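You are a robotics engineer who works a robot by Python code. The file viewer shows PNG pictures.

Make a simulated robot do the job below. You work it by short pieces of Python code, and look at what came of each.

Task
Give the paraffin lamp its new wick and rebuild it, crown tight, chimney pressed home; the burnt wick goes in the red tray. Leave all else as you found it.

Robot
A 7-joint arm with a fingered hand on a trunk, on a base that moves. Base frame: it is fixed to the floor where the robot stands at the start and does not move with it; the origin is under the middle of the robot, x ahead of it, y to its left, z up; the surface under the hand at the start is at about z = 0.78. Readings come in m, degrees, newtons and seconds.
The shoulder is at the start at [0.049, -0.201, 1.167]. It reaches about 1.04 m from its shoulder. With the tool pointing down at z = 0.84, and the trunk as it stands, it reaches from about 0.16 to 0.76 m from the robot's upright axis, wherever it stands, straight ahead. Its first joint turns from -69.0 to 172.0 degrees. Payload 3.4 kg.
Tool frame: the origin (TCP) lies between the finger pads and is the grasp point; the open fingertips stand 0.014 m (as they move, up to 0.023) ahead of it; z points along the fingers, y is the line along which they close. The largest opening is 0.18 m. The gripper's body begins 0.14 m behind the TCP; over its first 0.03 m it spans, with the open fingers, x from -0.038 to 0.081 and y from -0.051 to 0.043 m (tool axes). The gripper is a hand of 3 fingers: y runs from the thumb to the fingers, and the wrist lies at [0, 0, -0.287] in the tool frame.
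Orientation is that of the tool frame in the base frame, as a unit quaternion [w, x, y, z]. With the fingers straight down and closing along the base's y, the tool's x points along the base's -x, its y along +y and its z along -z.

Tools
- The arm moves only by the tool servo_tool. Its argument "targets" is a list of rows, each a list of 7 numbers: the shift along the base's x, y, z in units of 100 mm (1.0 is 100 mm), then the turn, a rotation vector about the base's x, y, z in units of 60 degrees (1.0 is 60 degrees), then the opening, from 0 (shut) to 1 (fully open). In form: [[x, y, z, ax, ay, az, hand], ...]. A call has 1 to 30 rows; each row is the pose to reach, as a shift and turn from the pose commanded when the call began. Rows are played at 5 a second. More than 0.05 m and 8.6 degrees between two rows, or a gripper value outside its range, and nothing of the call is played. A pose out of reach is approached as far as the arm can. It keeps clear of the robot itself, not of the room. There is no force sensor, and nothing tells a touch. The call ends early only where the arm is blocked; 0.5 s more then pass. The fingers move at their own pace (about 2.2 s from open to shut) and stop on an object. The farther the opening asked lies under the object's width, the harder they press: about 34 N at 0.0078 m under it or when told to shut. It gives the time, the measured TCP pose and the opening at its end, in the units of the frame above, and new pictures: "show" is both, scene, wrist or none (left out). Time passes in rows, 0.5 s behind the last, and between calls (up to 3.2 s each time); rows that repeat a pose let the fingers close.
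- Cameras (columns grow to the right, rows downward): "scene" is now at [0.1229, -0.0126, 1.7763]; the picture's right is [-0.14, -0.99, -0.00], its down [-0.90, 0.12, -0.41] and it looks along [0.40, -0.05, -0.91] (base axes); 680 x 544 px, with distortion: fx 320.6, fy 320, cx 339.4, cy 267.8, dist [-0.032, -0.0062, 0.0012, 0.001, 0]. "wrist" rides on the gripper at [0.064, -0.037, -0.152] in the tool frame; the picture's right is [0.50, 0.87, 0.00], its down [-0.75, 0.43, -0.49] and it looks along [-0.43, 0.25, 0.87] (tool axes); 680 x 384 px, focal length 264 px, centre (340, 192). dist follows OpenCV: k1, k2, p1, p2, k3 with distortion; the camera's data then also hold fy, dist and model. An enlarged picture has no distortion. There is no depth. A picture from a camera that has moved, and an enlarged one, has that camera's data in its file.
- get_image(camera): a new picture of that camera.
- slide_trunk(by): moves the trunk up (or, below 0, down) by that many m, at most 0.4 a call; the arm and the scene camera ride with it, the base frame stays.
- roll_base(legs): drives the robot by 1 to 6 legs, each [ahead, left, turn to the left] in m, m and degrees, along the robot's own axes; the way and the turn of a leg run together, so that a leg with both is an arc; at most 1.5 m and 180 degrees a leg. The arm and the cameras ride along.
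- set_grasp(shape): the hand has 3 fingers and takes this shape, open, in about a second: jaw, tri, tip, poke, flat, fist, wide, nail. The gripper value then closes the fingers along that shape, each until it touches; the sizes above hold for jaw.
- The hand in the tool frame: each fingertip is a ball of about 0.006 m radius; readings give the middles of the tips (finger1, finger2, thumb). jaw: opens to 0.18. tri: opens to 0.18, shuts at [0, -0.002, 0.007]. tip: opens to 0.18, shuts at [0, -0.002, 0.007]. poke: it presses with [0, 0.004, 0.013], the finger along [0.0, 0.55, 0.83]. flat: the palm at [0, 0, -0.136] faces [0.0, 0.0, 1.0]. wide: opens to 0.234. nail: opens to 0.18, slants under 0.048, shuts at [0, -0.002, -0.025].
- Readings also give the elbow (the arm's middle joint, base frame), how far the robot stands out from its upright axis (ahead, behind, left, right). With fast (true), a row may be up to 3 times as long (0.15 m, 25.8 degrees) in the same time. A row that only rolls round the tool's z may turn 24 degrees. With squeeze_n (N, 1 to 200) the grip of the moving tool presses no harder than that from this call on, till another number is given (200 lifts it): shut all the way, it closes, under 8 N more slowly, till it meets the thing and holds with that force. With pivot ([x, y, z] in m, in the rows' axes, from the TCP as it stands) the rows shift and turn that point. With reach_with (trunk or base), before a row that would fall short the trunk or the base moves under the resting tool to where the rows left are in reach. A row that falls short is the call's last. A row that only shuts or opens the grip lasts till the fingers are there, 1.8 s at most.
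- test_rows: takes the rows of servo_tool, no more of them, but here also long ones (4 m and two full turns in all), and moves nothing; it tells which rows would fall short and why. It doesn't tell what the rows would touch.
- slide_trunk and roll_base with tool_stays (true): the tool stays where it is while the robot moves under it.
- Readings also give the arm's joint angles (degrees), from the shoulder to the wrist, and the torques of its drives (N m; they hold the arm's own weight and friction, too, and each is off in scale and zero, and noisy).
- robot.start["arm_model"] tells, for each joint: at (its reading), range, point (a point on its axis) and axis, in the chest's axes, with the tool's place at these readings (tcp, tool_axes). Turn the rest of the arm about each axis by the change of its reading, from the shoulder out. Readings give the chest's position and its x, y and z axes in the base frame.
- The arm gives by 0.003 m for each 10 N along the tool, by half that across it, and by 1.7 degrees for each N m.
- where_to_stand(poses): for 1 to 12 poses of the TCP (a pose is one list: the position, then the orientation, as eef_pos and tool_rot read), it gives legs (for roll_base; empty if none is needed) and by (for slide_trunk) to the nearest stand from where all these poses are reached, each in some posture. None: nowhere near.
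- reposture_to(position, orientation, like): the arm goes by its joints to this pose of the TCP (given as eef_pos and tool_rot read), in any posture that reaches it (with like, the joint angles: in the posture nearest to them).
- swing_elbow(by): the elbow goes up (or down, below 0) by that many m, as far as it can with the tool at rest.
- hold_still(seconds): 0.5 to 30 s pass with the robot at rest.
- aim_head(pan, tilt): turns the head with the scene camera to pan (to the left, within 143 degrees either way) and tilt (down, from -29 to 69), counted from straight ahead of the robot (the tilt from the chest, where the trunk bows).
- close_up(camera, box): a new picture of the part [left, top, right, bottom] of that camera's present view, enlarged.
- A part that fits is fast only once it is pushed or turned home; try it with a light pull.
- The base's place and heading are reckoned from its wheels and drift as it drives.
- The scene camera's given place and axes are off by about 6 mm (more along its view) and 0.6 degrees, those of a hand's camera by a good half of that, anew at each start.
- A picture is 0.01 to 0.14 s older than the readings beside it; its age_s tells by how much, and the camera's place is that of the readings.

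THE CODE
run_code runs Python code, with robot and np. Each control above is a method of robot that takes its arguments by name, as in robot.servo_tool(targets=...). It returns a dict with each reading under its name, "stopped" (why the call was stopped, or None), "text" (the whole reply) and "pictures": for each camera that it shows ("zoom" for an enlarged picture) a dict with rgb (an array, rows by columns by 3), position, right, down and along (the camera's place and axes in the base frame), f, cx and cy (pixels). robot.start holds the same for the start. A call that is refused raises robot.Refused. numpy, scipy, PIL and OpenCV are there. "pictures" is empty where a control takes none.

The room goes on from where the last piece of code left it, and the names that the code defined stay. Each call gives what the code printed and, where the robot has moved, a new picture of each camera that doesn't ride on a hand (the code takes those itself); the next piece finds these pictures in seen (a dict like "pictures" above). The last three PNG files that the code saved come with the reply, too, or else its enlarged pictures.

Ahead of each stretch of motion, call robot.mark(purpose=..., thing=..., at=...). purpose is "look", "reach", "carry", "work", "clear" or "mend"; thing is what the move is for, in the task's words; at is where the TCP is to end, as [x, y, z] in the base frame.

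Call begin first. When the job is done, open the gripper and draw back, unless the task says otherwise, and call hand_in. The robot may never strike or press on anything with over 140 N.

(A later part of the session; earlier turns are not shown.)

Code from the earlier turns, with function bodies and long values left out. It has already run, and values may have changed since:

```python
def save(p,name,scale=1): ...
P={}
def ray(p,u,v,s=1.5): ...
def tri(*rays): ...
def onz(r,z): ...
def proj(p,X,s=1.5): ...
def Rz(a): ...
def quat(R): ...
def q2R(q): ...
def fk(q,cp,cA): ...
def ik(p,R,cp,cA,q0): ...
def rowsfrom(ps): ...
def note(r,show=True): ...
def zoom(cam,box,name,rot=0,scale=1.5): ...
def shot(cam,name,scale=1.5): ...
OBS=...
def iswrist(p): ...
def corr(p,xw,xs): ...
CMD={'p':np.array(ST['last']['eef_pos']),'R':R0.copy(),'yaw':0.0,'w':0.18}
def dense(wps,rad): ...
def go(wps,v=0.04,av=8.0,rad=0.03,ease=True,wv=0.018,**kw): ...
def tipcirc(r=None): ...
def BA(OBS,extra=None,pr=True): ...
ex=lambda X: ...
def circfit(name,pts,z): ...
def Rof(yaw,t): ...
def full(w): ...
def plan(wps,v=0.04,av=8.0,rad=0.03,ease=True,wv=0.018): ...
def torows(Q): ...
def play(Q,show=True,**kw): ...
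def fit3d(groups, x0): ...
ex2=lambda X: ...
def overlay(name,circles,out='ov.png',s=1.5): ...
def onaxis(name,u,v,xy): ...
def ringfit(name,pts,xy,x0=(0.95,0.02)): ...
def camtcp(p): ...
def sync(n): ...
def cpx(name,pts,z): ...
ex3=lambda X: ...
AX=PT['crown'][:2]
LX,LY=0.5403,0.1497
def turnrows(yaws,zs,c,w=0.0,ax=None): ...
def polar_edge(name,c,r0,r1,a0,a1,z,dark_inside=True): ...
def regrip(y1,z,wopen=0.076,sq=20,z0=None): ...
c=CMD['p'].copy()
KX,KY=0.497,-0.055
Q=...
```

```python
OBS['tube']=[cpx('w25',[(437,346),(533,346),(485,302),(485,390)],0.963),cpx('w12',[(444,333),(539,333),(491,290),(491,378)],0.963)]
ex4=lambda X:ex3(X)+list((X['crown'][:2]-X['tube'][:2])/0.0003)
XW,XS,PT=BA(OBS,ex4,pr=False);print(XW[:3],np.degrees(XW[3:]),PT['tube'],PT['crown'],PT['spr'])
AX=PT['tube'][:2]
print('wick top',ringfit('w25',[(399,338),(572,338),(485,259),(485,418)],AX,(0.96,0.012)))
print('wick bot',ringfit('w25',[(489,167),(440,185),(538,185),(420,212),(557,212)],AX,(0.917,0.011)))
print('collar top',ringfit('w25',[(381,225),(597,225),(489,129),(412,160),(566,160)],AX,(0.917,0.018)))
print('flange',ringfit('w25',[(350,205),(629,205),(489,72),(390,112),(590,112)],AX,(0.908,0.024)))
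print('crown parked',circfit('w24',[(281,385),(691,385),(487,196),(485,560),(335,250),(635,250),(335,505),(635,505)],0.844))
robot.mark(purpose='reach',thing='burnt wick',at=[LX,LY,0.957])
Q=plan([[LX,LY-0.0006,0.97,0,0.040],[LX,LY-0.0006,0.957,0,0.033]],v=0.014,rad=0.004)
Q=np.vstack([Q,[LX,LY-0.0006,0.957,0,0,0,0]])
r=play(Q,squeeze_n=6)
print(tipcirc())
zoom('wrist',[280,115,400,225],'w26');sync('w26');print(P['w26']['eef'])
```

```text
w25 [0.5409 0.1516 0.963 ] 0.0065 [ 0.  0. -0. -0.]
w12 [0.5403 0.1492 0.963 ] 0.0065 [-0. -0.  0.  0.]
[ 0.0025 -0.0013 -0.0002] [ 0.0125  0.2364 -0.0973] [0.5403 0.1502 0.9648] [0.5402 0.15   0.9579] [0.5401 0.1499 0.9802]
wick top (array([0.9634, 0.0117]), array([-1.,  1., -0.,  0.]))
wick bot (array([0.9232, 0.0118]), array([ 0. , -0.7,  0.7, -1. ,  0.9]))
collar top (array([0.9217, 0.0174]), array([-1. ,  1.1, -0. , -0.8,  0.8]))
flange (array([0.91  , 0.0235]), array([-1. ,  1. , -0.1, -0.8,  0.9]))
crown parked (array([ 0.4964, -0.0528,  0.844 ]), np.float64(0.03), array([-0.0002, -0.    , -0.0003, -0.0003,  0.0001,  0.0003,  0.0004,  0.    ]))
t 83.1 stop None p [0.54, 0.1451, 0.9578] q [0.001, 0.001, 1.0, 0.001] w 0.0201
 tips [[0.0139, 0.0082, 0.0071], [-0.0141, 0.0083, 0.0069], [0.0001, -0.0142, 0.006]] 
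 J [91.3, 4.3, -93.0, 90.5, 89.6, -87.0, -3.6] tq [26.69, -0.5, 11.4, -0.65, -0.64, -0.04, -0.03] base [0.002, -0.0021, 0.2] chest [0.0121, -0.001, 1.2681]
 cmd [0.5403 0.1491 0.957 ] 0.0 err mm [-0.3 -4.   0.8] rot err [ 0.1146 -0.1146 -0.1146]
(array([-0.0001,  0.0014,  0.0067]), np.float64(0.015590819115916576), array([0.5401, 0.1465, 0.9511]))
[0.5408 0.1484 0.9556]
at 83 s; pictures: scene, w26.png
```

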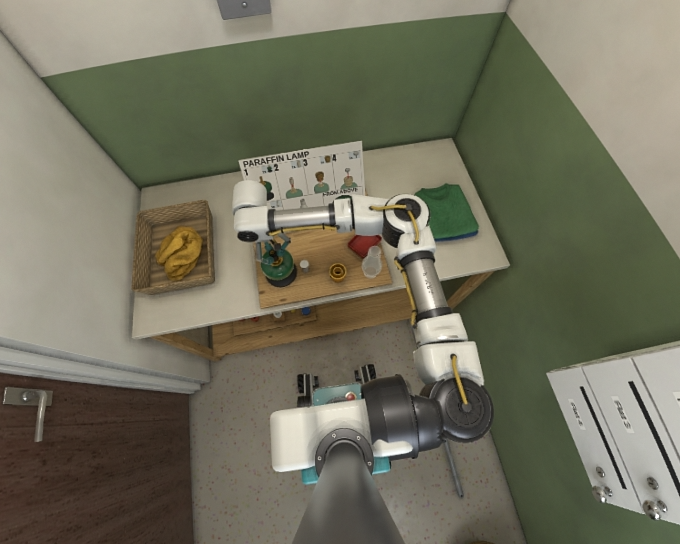

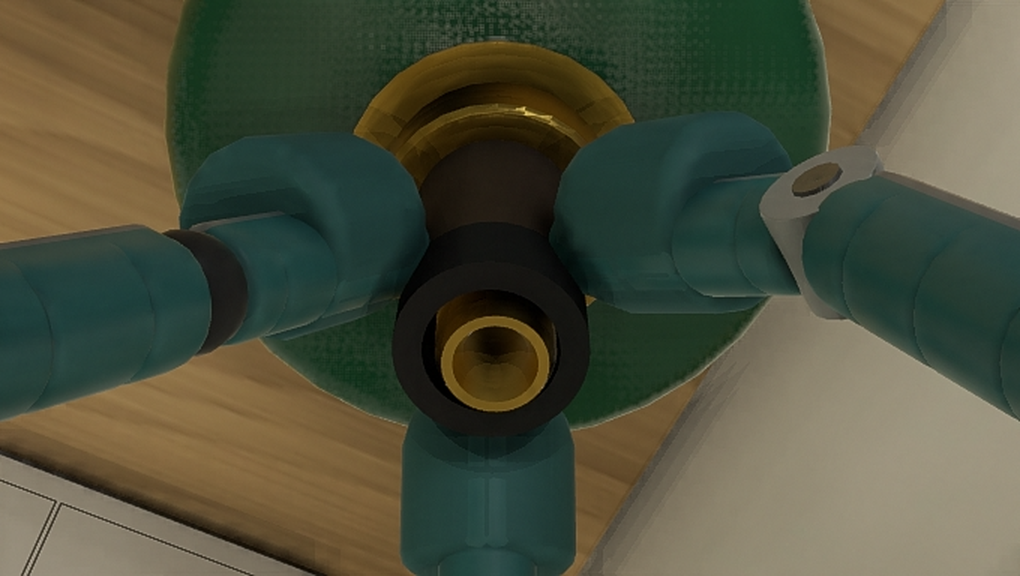

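```python
CMD['w']=0.0
TX,TY=0.620,-0.169
c=CMD['p'].copy()
robot.mark(purpose='carry',thing='burnt wick',at=[TX,TY,0.834])
Q1=plan([[c[0],c[1],1.004,0,0]],v=0.016,ease=False)
r0=dict(CMD); 
Q1=np.array([[c[0],c[1],z,0,0,0,0] for z in [0.962,0.972,0.986,1.002,1.018]])
CMD['p']=Q1[-1,:3].copy()
Q2=plan([[c[0],c[1],1.03,0,0],[0.60,-0.02,1.0,0,0],[TX,TY,0.92,0,0],[TX,TY,0.85,0,0]],v=0.04,rad=[0.012,0.06,0.04])
CMD['p']=c
Q=np.vstack([Q1,Q2]);print(Q[:,:3])
r=play(Q)
print(tipcirc())
zoom('wrist',[260,60,420,250],'w27');sync('w27');print(P['w27']['eef'])
zoom('scene',[320,205,420,285],'s27')
```

```text
[[ 0.5403  0.1491  0.962 ]
 [ 0.5403  0.1491  0.972 ]
 [ 0.5403  0.1491  0.986 ]
 [ 0.5403  0.1491  1.002 ]
 [ 0.5403  0.1491  1.018 ]
 [ 0.5435  0.14    1.0283]
 [ 0.5545  0.1089  1.0229]
 [ 0.5666  0.0747  1.0168]
 [ 0.5786  0.0406  1.0107]
 [ 0.5899  0.0064  1.0033]
 [ 0.5988 -0.0275  0.9924]
 [ 0.6053 -0.0606  0.9779]
 [ 0.6098 -0.0928  0.9609]
 [ 0.6141 -0.125   0.9436]
 [ 0.6181 -0.1545  0.9227]
 [ 0.6199 -0.1684  0.8893]
 [ 0.62   -0.169   0.8631]
 [ 0.62   -0.169   0.85  ]]
t 87.3 stop None p [0.6213, -0.1655, 0.8509] q [0.001, 0.001, 1.0, 0.001] w 0.0201
 tips [[0.0139, 0.0082, 0.0071], [-0.0141, 0.0083, 0.0069], [0.0001, -0.0142, 0.006]] 
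 J [83.0, 36.8, -97.2, 93.8, 82.0, -78.3, -31.5] tq [26.07, 1.42, 11.35, 0.16, -0.77, 0.15, 0.04] base [0.002, -0.0021, 0.2] chest [0.0121, -0.0053, 1.2675]
 cmd [ 0.62  -0.169  0.85 ] 0.0 err mm [1.3 3.5 0.9] rot err [ 0.1146 -0.1146 -0.1146]
(array([-0.0001,  0.0014,  0.0067]), np.float64(0.015590819115916576), array([ 0.6214, -0.1641,  0.8442]))
[ 0.6198 -0.1661  0.849 ]
at 87 s; pictures: scene, w27.png, s27.png
```

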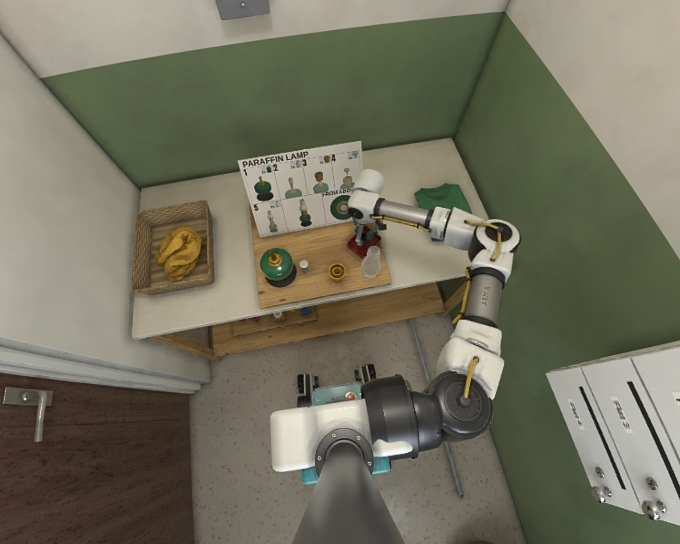

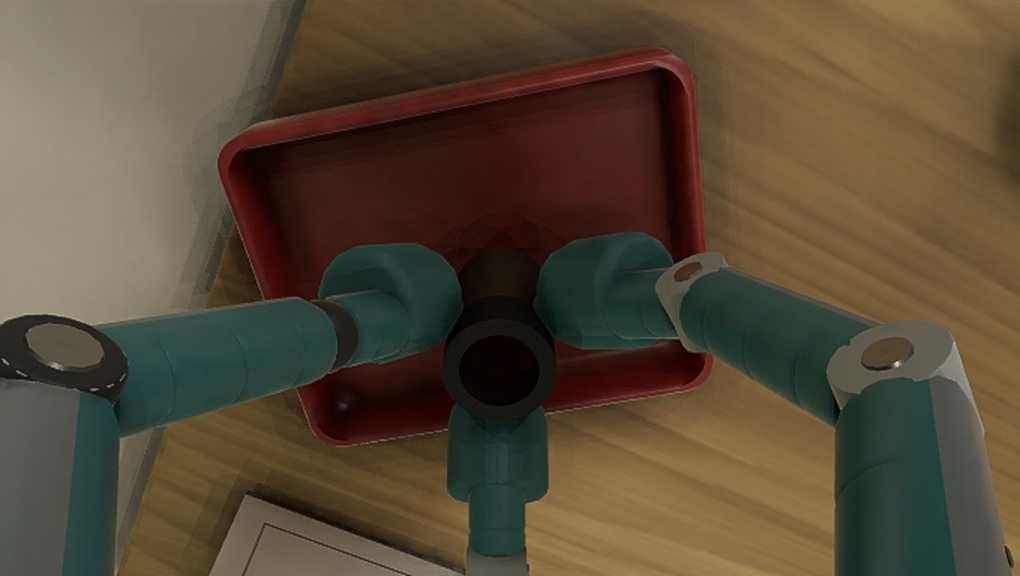

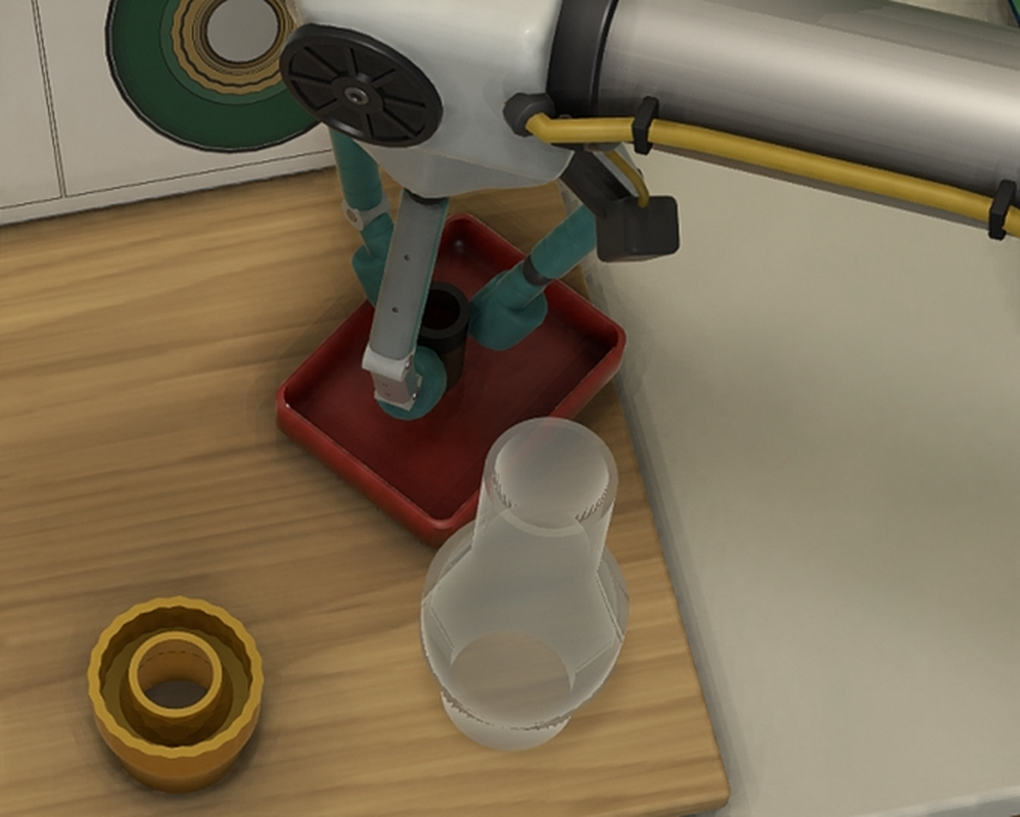

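```python
TY=-0.171
r=play([[TX,TY,z,0,0] for z in [0.845,0.840,0.8365,0.8345]])
print(tipcirc())
zoom('wrist',[280,115,400,225],'w28');sync('w28');print(P['w28']['eef'])
zoom('scene',[345,220,395,265],'s28')
```

```text
t 88.5 stop None p [0.6211, -0.1698, 0.8351] q [0.001, 0.001, 1.0, 0.001] w 0.0207
 tips [[0.0139, 0.0082, 0.0071], [-0.0141, 0.0083, 0.0069], [0.0001, -0.0142, 0.006]] 
 J [81.6, 36.7, -97.5, 92.9, 81.0, -77.1, -32.0] tq [23.63, 0.49, 10.47, 1.11, -0.49, 0.25, -0.01] base [0.002, -0.0021, 0.2] chest [0.0119, -0.0051, 1.2676]
 cmd [ 0.62   -0.171   0.8345] 0.0 err mm [1.1 1.2 0.6] rot err [ 0.1146 -0.1146 -0.1146]
(array([-0.0001,  0.0014,  0.0067]), np.float64(0.015590819115916576), array([ 0.6212, -0.1684,  0.8284]))
[ 0.621  -0.1687  0.8335]
at 89 s; pictures: scene, w28.png, s28.png
```

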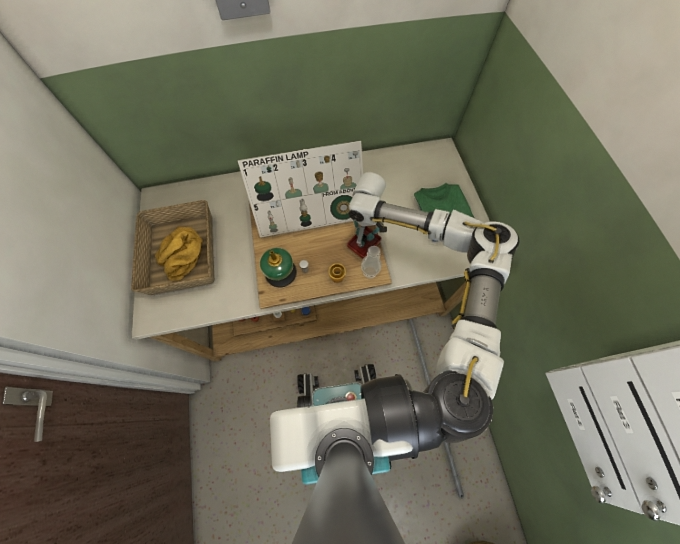

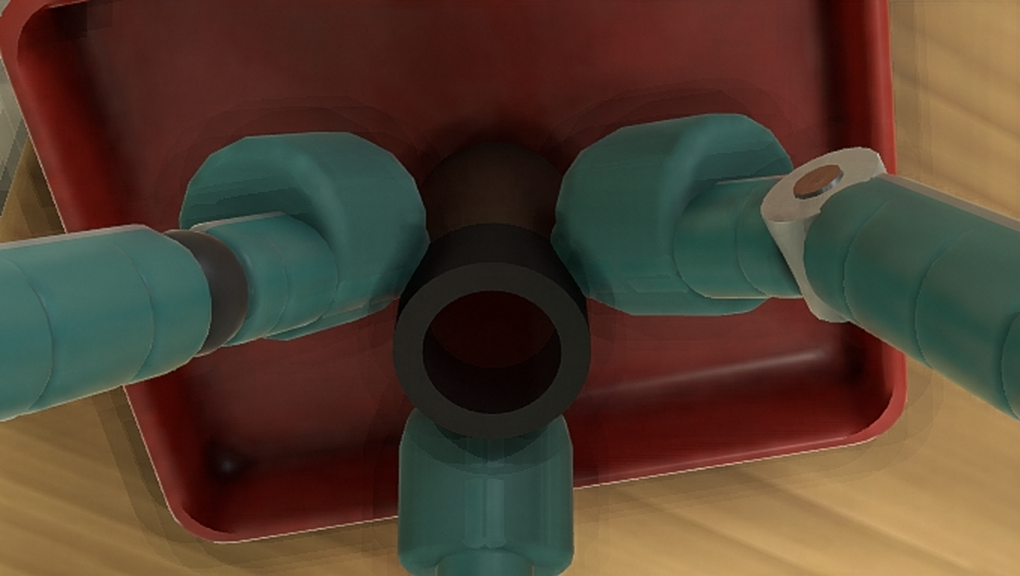

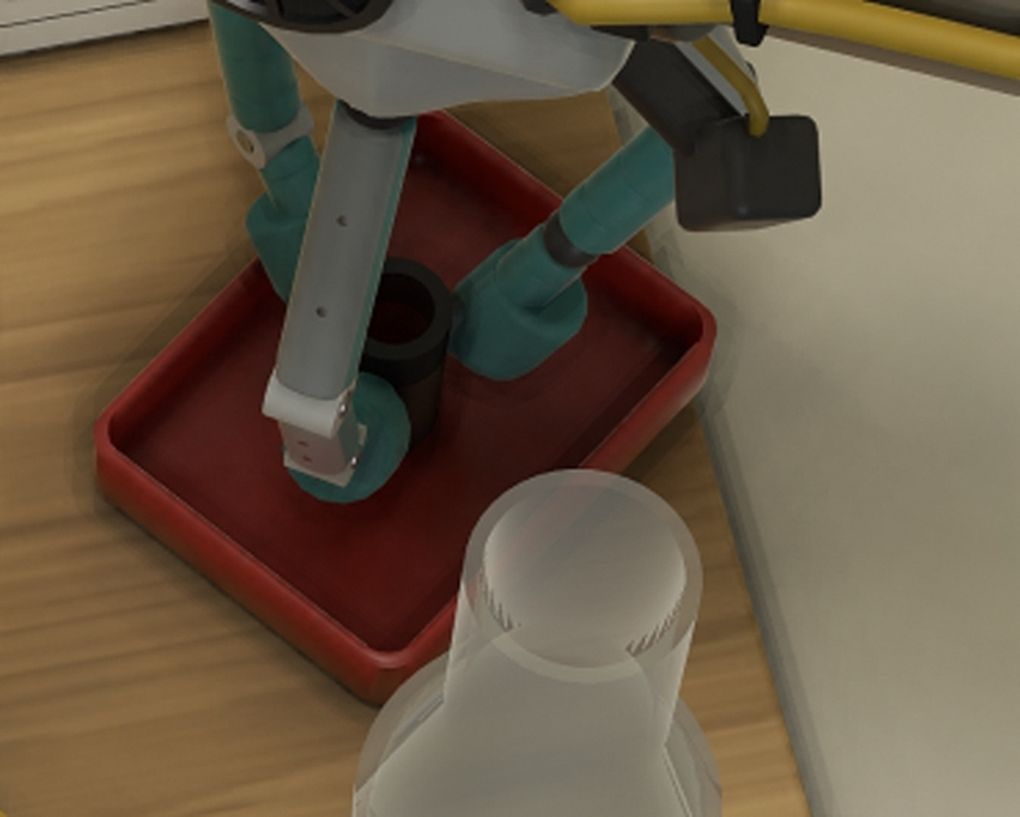

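```python
robot.mark(purpose='clear',thing='burnt wick',at=[TX,TY,0.88])
r=play([[TX,TY,0.8345,0,0.036]],show=False)
zoom('wrist',[280,115,400,225],'w29');sync('w29')
BW=circfit('w29',[(393,350),(591,350),(492,263),(492,438)],0.8405);print(BW)
SX,SY=0.5389,0.0591
robot.mark(purpose='reach',thing='spreader',at=[SX,SY,0.852])
Q=plan([[TX,TY,0.90,0,0.042],[SX+0.002,SY-0.006,0.905,0,0.046],[SX,SY,0.872,0,0.046]],v=0.04,rad=[0.035,0.02])
r=play(Q)
zoom('wrist',[280,100,400,210],'w30');sync('w30');print(P['w30']['eef'])
```

```text
(array([ 0.6205, -0.1691,  0.8405]), np.float64(0.0116), array([ 0.,  0., -0., -0.]))
t 92.3 stop None p [0.5379, 0.0628, 0.8722] q [0.001, 0.002, 1.0, 0.0] w 0.0463
 tips [[0.0248, 0.0144, 0.0065], [-0.0248, 0.0145, 0.0072], [-0.0001, -0.0291, 0.007]] 
 J [83.3, 16.0, -96.7, 99.3, 80.6, -82.6, -5.3] tq [25.29, -1.32, 12.04, 0.8, -0.74, 0.24, 0.04] base [0.002, -0.0021, 0.2] chest [0.0121, -0.0022, 1.2695]
 cmd [0.5389 0.0591 0.872 ] 0.0 err mm [-1.   3.7  0.2] rot err [ 0.     -0.1146 -0.2292]
[0.538  0.0623 0.8716]
at 92 s; pictures: scene, w29.png, w30.png
```

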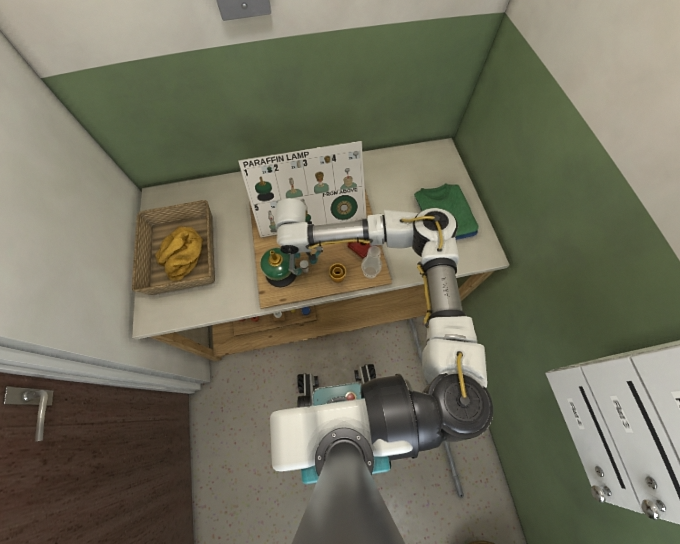

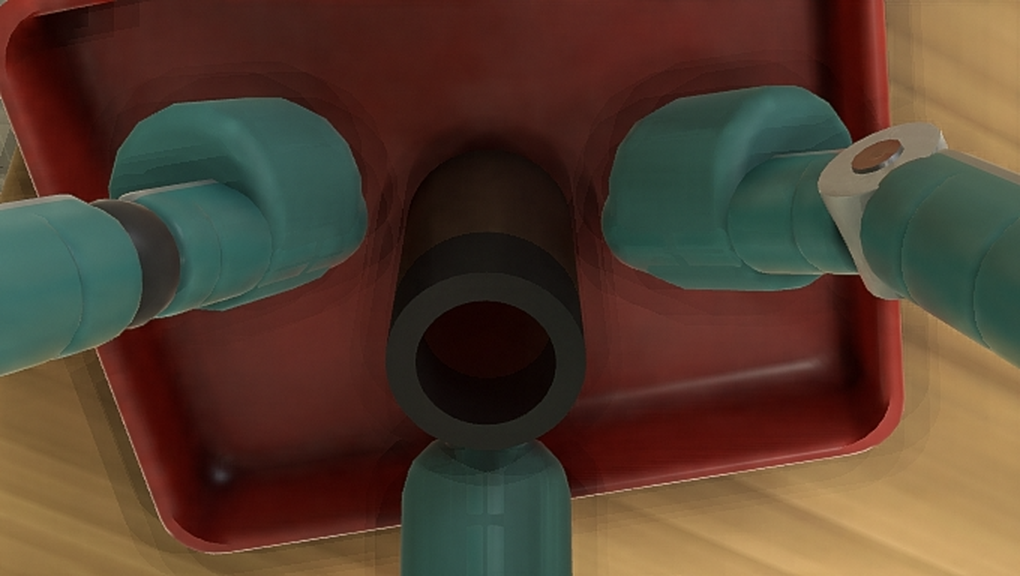

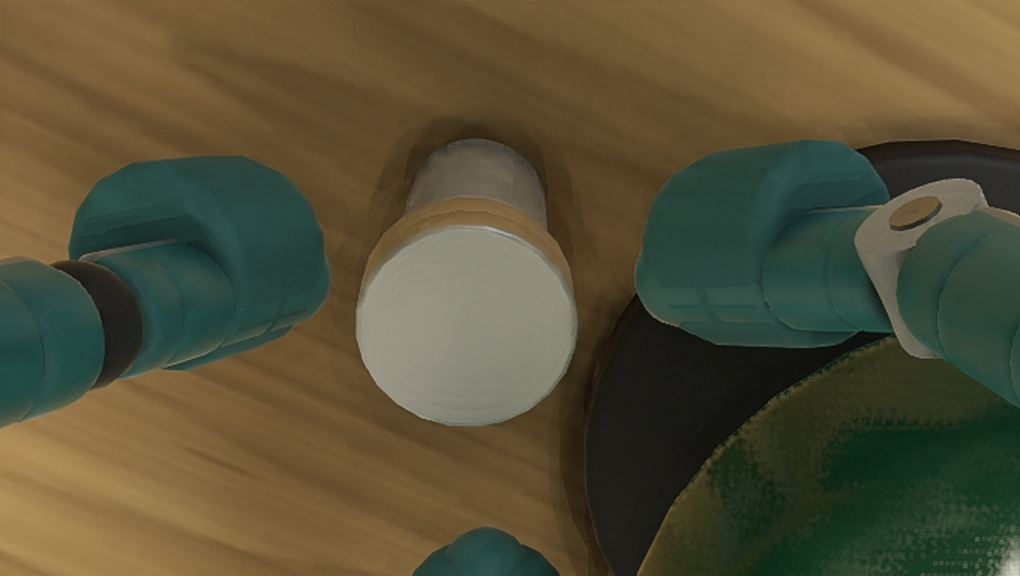

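```python
BW=circfit('w29',[(386,361),(586,361),(486,273),(486,450)],0.8405);print('burnt wick',BW)
h=circfit('w30',[(356,326),(578,326),(467,226),(467,426)],0.849);print(h)
d=h[0]-P['w30']['eef'];print('rel',d)
CMD['p']=np.array([SX-d[0],SY-d[1],0.8718])
Q=plan([[SX,SY,0.862,0,0.043],[SX,SY,0.8515,0,0.038]],v=0.01,rad=0.004)
Q=np.vstack([Q,[SX,SY,0.8515,0,0,0,0]])
r=play(Q,squeeze_n=6)
print(tipcirc())
zoom('wrist',[280,110,400,225],'w31');sync('w31');print(P['w31']['eef'])
```

```text
burnt wick (array([ 0.6221, -0.1689,  0.8405]), np.float64(0.0118), array([-0., -0.,  0.,  0.]))
(array([0.5384, 0.0595, 0.849 ]), np.float64(0.0149), array([ 0.0002,  0.0002, -0.0002, -0.0002]))
rel [ 0.0004 -0.0028 -0.0226]
t 94.7 stop None p [0.5383, 0.057, 0.8521] q [0.001, 0.001, 1.0, 0.001] w 0.0257
 tips [[0.0175, 0.0101, 0.0067], [-0.0157, 0.0103, 0.0069], [-0.0002, -0.018, 0.0079]] 
 J [81.6, 16.2, -97.7, 98.5, 78.8, -81.3, -6.0] tq [26.11, -0.49, 11.67, 1.23, -0.69, 0.06, -0.04] base [0.002, -0.0021, 0.2] chest [0.0121, -0.0024, 1.2695]
 cmd [0.5389 0.0591 0.8515] 0.0 err mm [-0.6 -2.1  0.6] rot err [ 0.1146 -0.1146 -0.1146]
(array([0.0008, 0.001 , 0.0072]), np.float64(0.018995440575036632), array([0.5375, 0.058 , 0.8449]))
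[0.5388 0.0579 0.8518]
at 95 s; pictures: scene, w31.png
```

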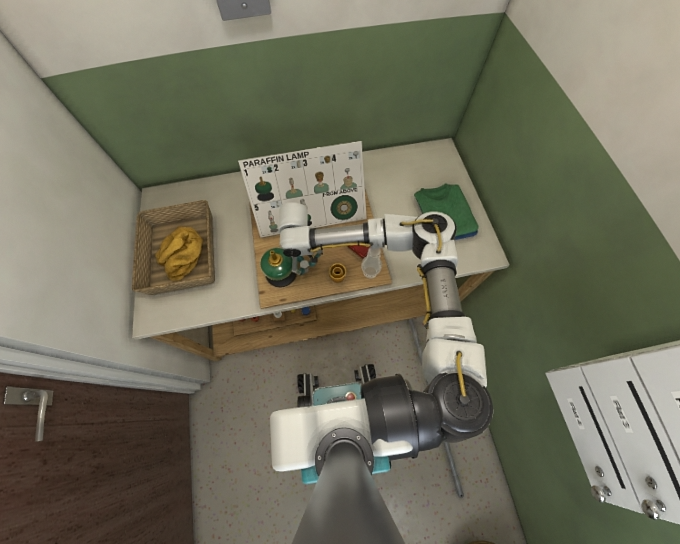

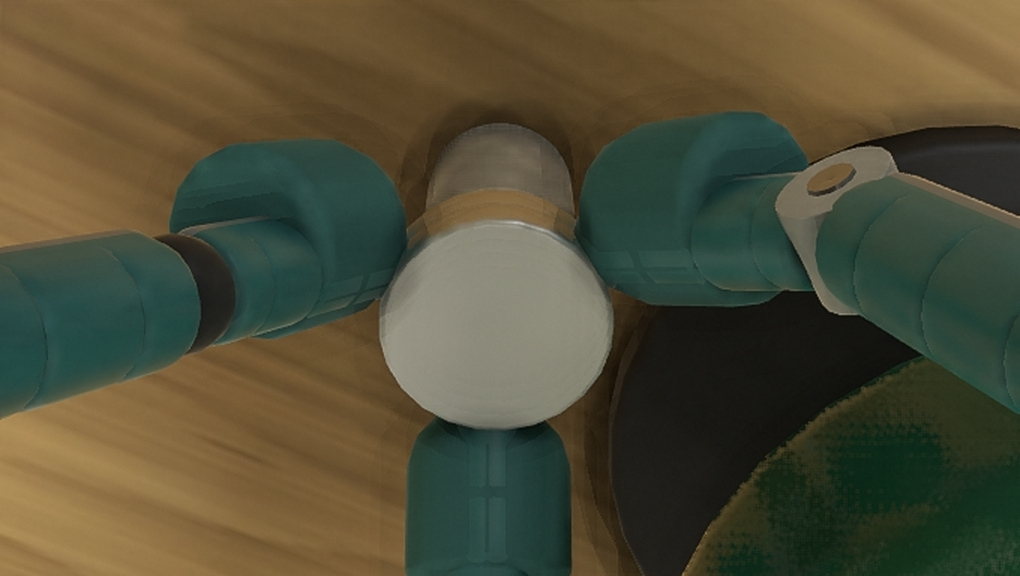

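```python
CMD['w']=0.0
BX,BY=0.6218,-0.1690
robot.mark(purpose='carry',thing='spreader',at=[BX,BY,0.854])
c=CMD['p'].copy()
Q1=np.array([[c[0],c[1],z,0,0,0,0] for z in [0.857,0.868,0.884,0.902]])
CMD['p']=Q1[-1,:3].copy()
Q2=plan([[c[0],c[1],0.925,0,0],[BX+0.0005,BY-0.001,0.925,0,0],[BX+0.0005,BY-0.001,0.901,0,0]],v=0.035,rad=[0.018,0.018])
CMD['p']=c
r=play(np.vstack([Q1,Q2]))
zoom('wrist',[280,110,400,225],'w32');sync('w32');print(P['w32']['eef'])
zoom('scene',[270,235,340,290],'s32')
```

```text
t 98.1 stop None p [0.6236, -0.1728, 0.9] q [0.001, 0.001, 1.0, 0.001] w 0.0262
 tips [[0.0175, 0.0101, 0.0067], [-0.016, 0.0084, 0.0072], [-0.0002, -0.018, 0.0079]] 
 J [85.7, 38.0, -93.9, 95.1, 84.6, -83.1, -32.2] tq [25.38, -0.05, 11.45, 0.67, -0.83, 0.16, 0.02] base [0.002, -0.0021, 0.2] chest [0.0117, -0.0057, 1.2707]
 cmd [ 0.6223 -0.17    0.901 ] 0.0 err mm [ 1.3 -2.8 -1. ] rot err [ 0.1146 -0.1146 -0.1146]
[ 0.6252 -0.1724  0.9004]
at 98 s; pictures: scene, w32.png, s32.png
```

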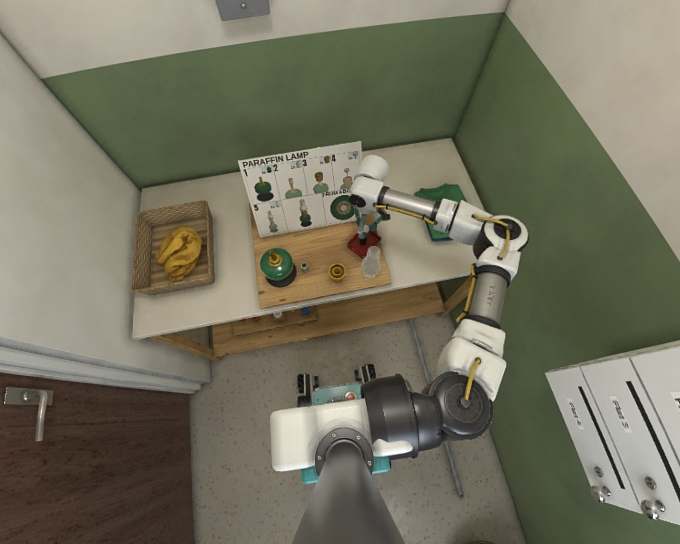

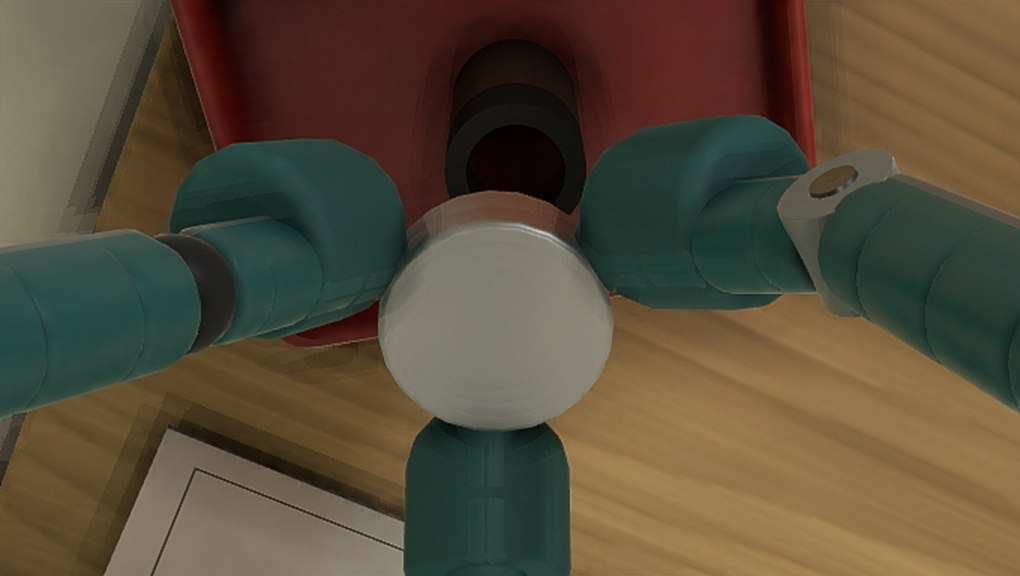

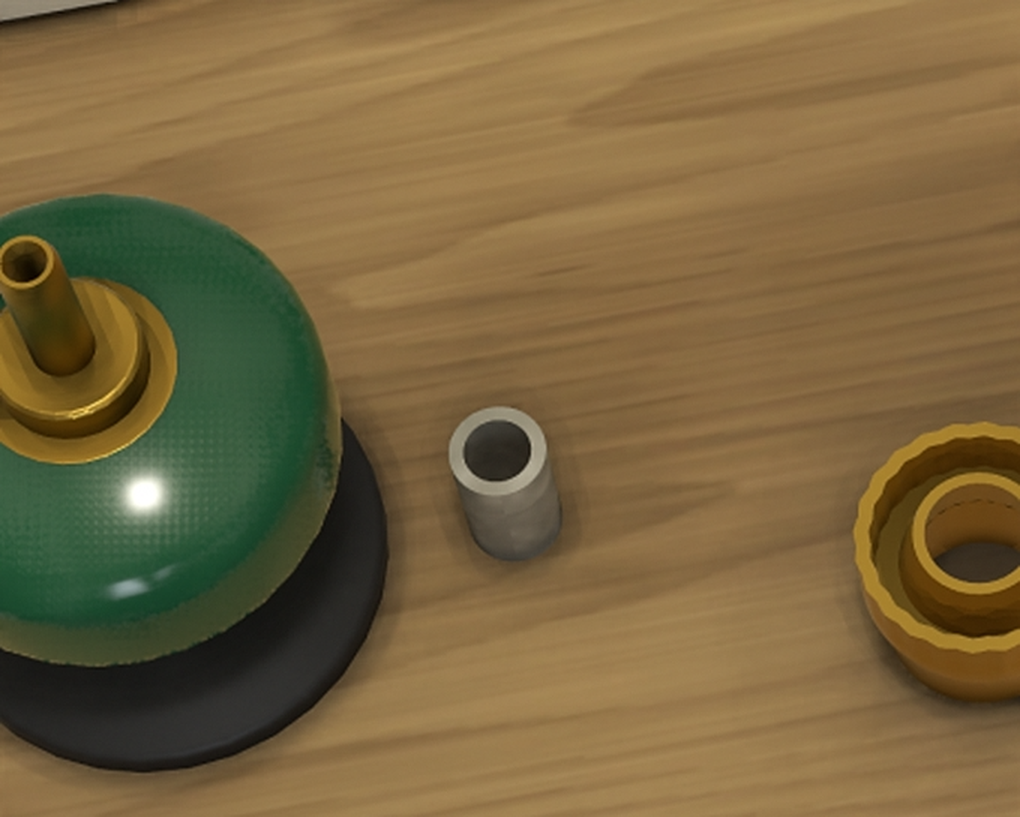

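```python
e=P['w32']['eef']
w=circfit('w32',[(445,172),(587,172),(516,104),(467,124),(566,124)],0.8405);h=circfit('w32',[(379,327),(613,327),(495,223),(495,430)],e[2]-0.0028)
print(w,h,w[0]-h[0]);print(np.array(circfit('s32',[(448,451),(546,451),(497,407),(497,495)],0.838)[0]))
d=(w[0]-h[0])[:2]*0.8
c=CMD['p'].copy();bx,by=c[0]+d[0],c[1]+d[1]
Q=np.array([[c[0]+d[0]*0.7,c[1]+d[1]*0.7,0.897,0,0,0,0]]+[[bx,by,z,0,0,0,0] for z in [0.891,0.882,0.872,0.863,0.858,0.8552]])
r=play(Q)
zoom('wrist',[280,110,400,225],'w33');sync('w33');print(P['w33']['eef'])
```

```text
(array([ 0.622 , -0.1696,  0.8405]), np.float64(0.0118), array([ 0.    , -0.    ,  0.0001, -0.0001, -0.    ])) (array([ 0.6245, -0.1716,  0.8976]), np.float64(0.015), array([ 0.0001,  0.0001, -0.0001, -0.0001])) [-0.0025  0.002  -0.0571]
[0.5382 0.0596 0.838 ]
t 100.0 stop None p [0.6218, -0.1693, 0.855] q [0.001, 0.001, 1.0, 0.001] w 0.0264
 tips [[0.0171, 0.0113, 0.0068], [-0.0169, 0.0091, 0.0074], [-0.0002, -0.018, 0.0079]] 
 J [83.0, 37.1, -96.5, 93.8, 82.1, -78.9, -31.9] tq [23.84, 0.17, 11.18, 0.0, -0.82, 0.09, 0.03] base [0.002, -0.0021, 0.2] chest [0.0113, -0.0056, 1.269]
 cmd [ 0.6203 -0.1684  0.8552] 0.0 err mm [ 1.4838 -0.8798 -0.2   ] rot err [ 0.1146 -0.1146 -0.1146]
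[ 0.6227 -0.1694  0.855 ]
at 100 s; pictures: scene, w33.png
```

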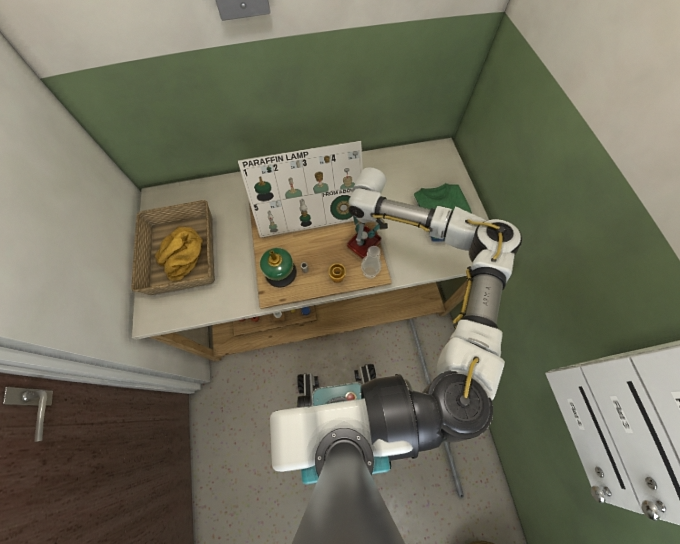

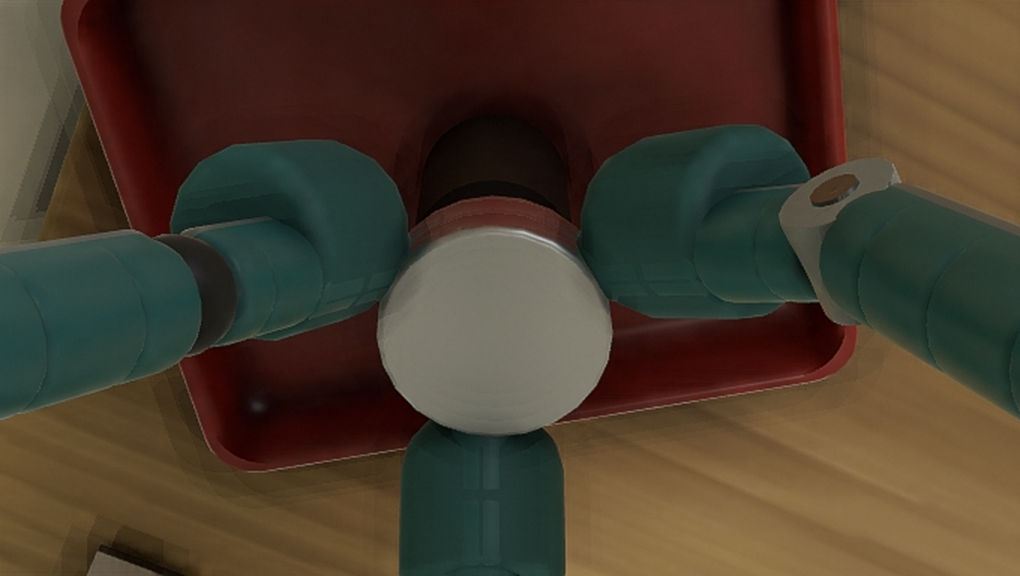

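```python
c=CMD['p'].copy()
robot.mark(purpose='clear',thing='spreader',at=[c[0],c[1],0.89])
r=play([[c[0],c[1],c[2],0,0.043]],show=False)
zoom('wrist',[280,110,400,225],'w34');sync('w34')
NX,NY=0.5386,0.0594
robot.mark(purpose='reach',thing='new wick',at=[NX,NY,0.832])
Q=plan([[c[0],c[1],0.905,0,0.044],[NX+0.002,NY-0.006,0.90,0,0.042],[NX,NY,0.858,0,0.04]],v=0.04,rad=[0.03,0.025])
r=play(Q)
zoom('wrist',[280,100,400,210],'w35');sync('w35');print(P['w35']['eef'])
```

```text
t 103.8 stop None p [0.5376, 0.0558, 0.8597] q [0.001, 0.001, 1.0, 0.0] w 0.0411
 tips [[0.0234, 0.013, 0.0071], [-0.024, 0.0141, 0.0082], [-0.0004, -0.0264, 0.0071]] 
 J [81.7, 16.4, -96.6, 99.1, 79.0, -82.4, -5.8] tq [24.95, -0.06, 11.65, 0.97, -0.73, 0.1, -0.08] base [0.002, -0.0021, 0.2] chest [0.0105, -0.0033, 1.2694]
 cmd [0.5386 0.0594 0.858 ] 0.0 err mm [-1.  -3.6  1.7] rot err [ 0.     -0.1146 -0.1146]
[0.5384 0.0579 0.8594]
at 104 s; pictures: scene, w34.png, w35.png
```

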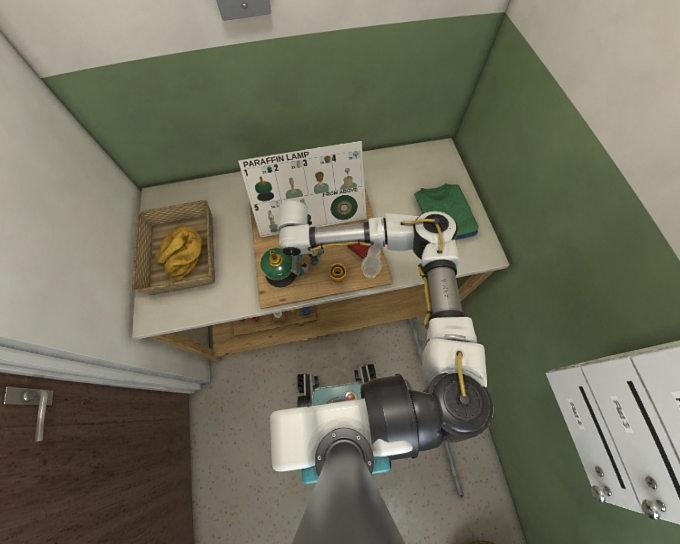

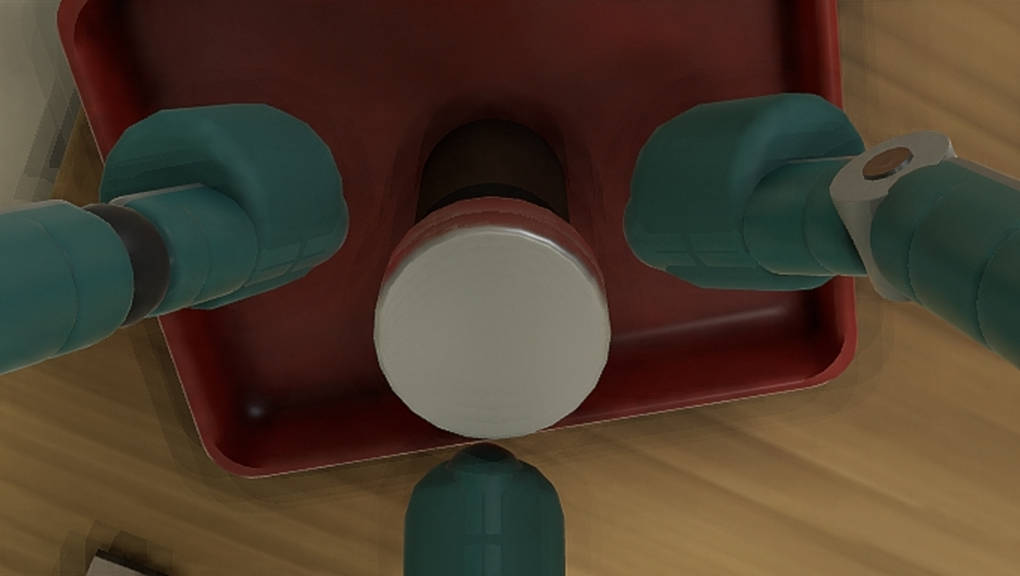

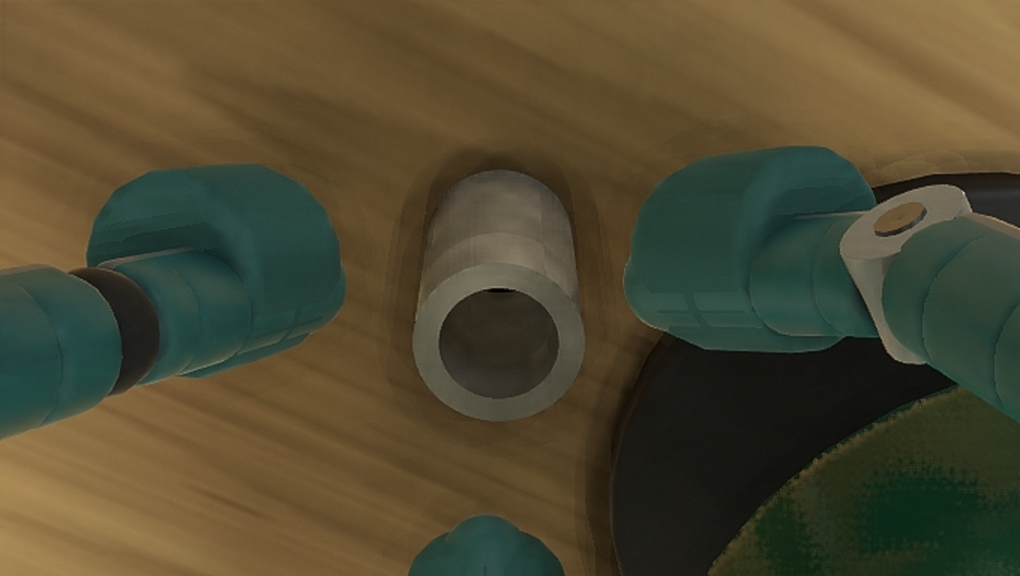

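```python
e=P['w35']['eef']
w=circfit('w35',[(413,342),(585,342),(499,263),(499,421)],0.838);print(w,w[0]-e)
print('bottom',ringfit('w35',[(498,169),(455,186),(541,186),(435,212),(563,212)],w[0][:2],(0.795,0.0115)))
print('spreader parked',circfit('w34',[(374,333),(610,333),(492,227),(492,438)],0.8525))
d=(w[0]-e)[:2]
c=CMD['p'].copy();nx,ny=c[0]+d[0]*0.9,c[1]+d[1]*0.9-0.0004
Q=plan([[nx,ny,0.846,0,0.038],[nx,ny,0.8305,0,0.033]],v=0.012,rad=0.004)
Q=np.vstack([Q,[nx,ny,0.8305,0,0,0,0]])
r=play(Q,squeeze_n=6)
print(tipcirc())
zoom('wrist',[280,115,400,225],'w36');sync('w36');print(P['w36']['eef'])
```

```text
(array([0.5384, 0.0598, 0.838 ]), np.float64(0.0117), array([ 0.,  0., -0., -0.])) [ 0.0001  0.0019 -0.0214]
bottom (array([0.795 , 0.0112]), array([ 0.2,  0.1, -0.4,  0.2, -0.2]))
spreader parked (array([ 0.6223, -0.1686,  0.8525]), np.float64(0.0151), array([ 0.,  0., -0., -0.]))
t 106.3 stop None p [0.5402, 0.0578, 0.8307] q [0.001, 0.001, 1.0, 0.001] w 0.0198
 tips [[0.0135, 0.0083, 0.0074], [-0.0156, 0.0081, 0.0069], [0.0006, -0.0147, 0.0078]] 
 J [79.8, 15.6, -98.8, 96.9, 77.1, -79.8, -6.4] tq [25.47, -1.04, 11.22, 1.05, -0.59, 0.05, 0.04] base [0.002, -0.0021, 0.2] chest [0.0105, -0.0034, 1.2696]
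 cmd [0.5387 0.0607 0.8305] 0.0 err mm [ 1.5427 -2.9017  0.2   ] rot err [ 0.1146 -0.1146 -0.1146]
(array([-0.001 ,  0.0013,  0.0074]), np.float64(0.016096496017487246), array([0.5412, 0.0591, 0.8233]))
[0.5401 0.0588 0.8303]
at 106 s; pictures: scene, w36.png
```

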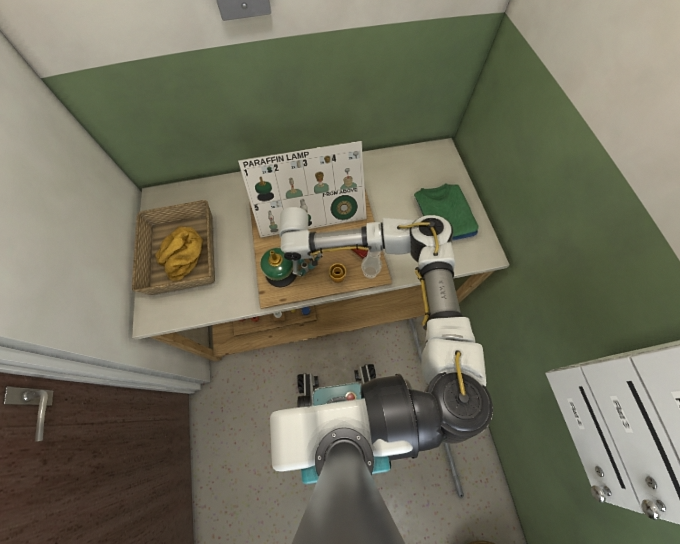

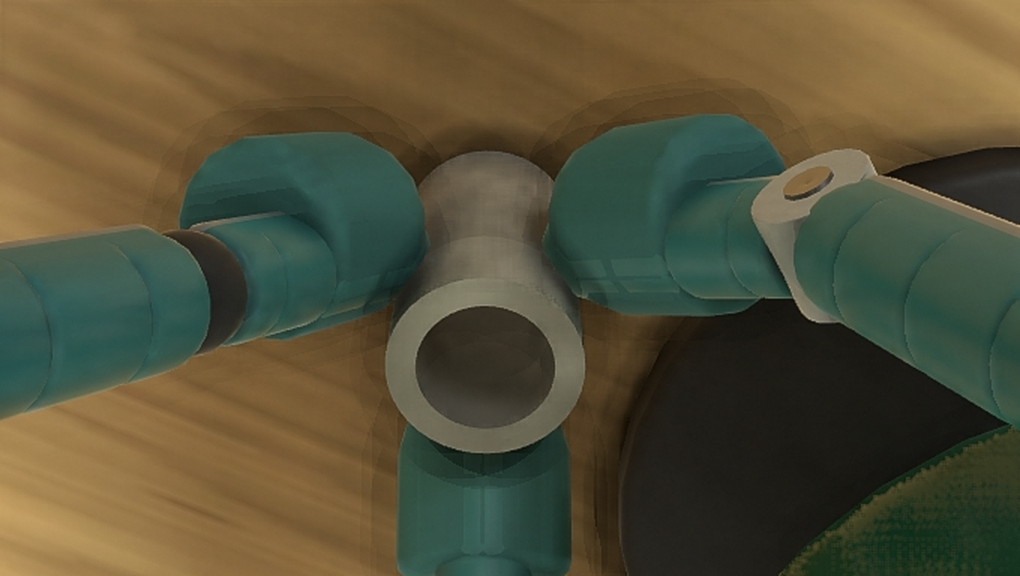

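```python
CMD['w']=0.0
LX,LY=0.5403,0.1499
c=CMD['p'].copy()
robot.mark(purpose='carry',thing='new wick',at=[LX,LY,0.957])
Q=plan([[c[0],c[1],1.038,0,0],[LX-0.0015,LY,1.04,0,0],[LX-0.0015,LY,1.026,0,0]],v=0.035,rad=[0.035,0.012])
print(Q[:,:3])
r=play(Q)
zoom('wrist',[290,100,390,225],'w37');sync('w37');print(P['w37']['eef'])
zoom('scene',[240,215,310,290],'s37')
```

```text
[[0.5387 0.0607 0.8463]
 [0.5387 0.0607 0.8779]
 [0.5387 0.0607 0.9127]
 [0.5387 0.0607 0.9474]
 [0.5387 0.0607 0.9822]
 [0.5387 0.0625 1.0168]
 [0.5387 0.0873 1.0379]
 [0.5388 0.122  1.0394]
 [0.5388 0.1463 1.0374]
 [0.5388 0.1499 1.026 ]]
t 108.9 stop None p [0.5391, 0.1467, 1.0232] q [0.001, 0.001, 1.0, 0.0] w 0.0195
 tips [[0.0134, 0.0075, 0.0073], [-0.0149, 0.0093, 0.0067], [0.0006, -0.0147, 0.0078]] 
 J [94.9, 4.4, -87.6, 90.3, 93.3, -92.7, -3.7] tq [26.59, 0.93, 11.77, -0.7, -0.83, 0.11, 0.0] base [0.002, -0.0022, 0.2] chest [0.0112, -0.0017, 1.2701]
 cmd [0.5388 0.1499 1.026 ] 0.0 err mm [ 0.3 -3.2 -2.8] rot err [ 0.     -0.1146 -0.1146]
[0.5395 0.147  1.0221]
at 109 s; pictures: scene, w37.png, s37.png
```

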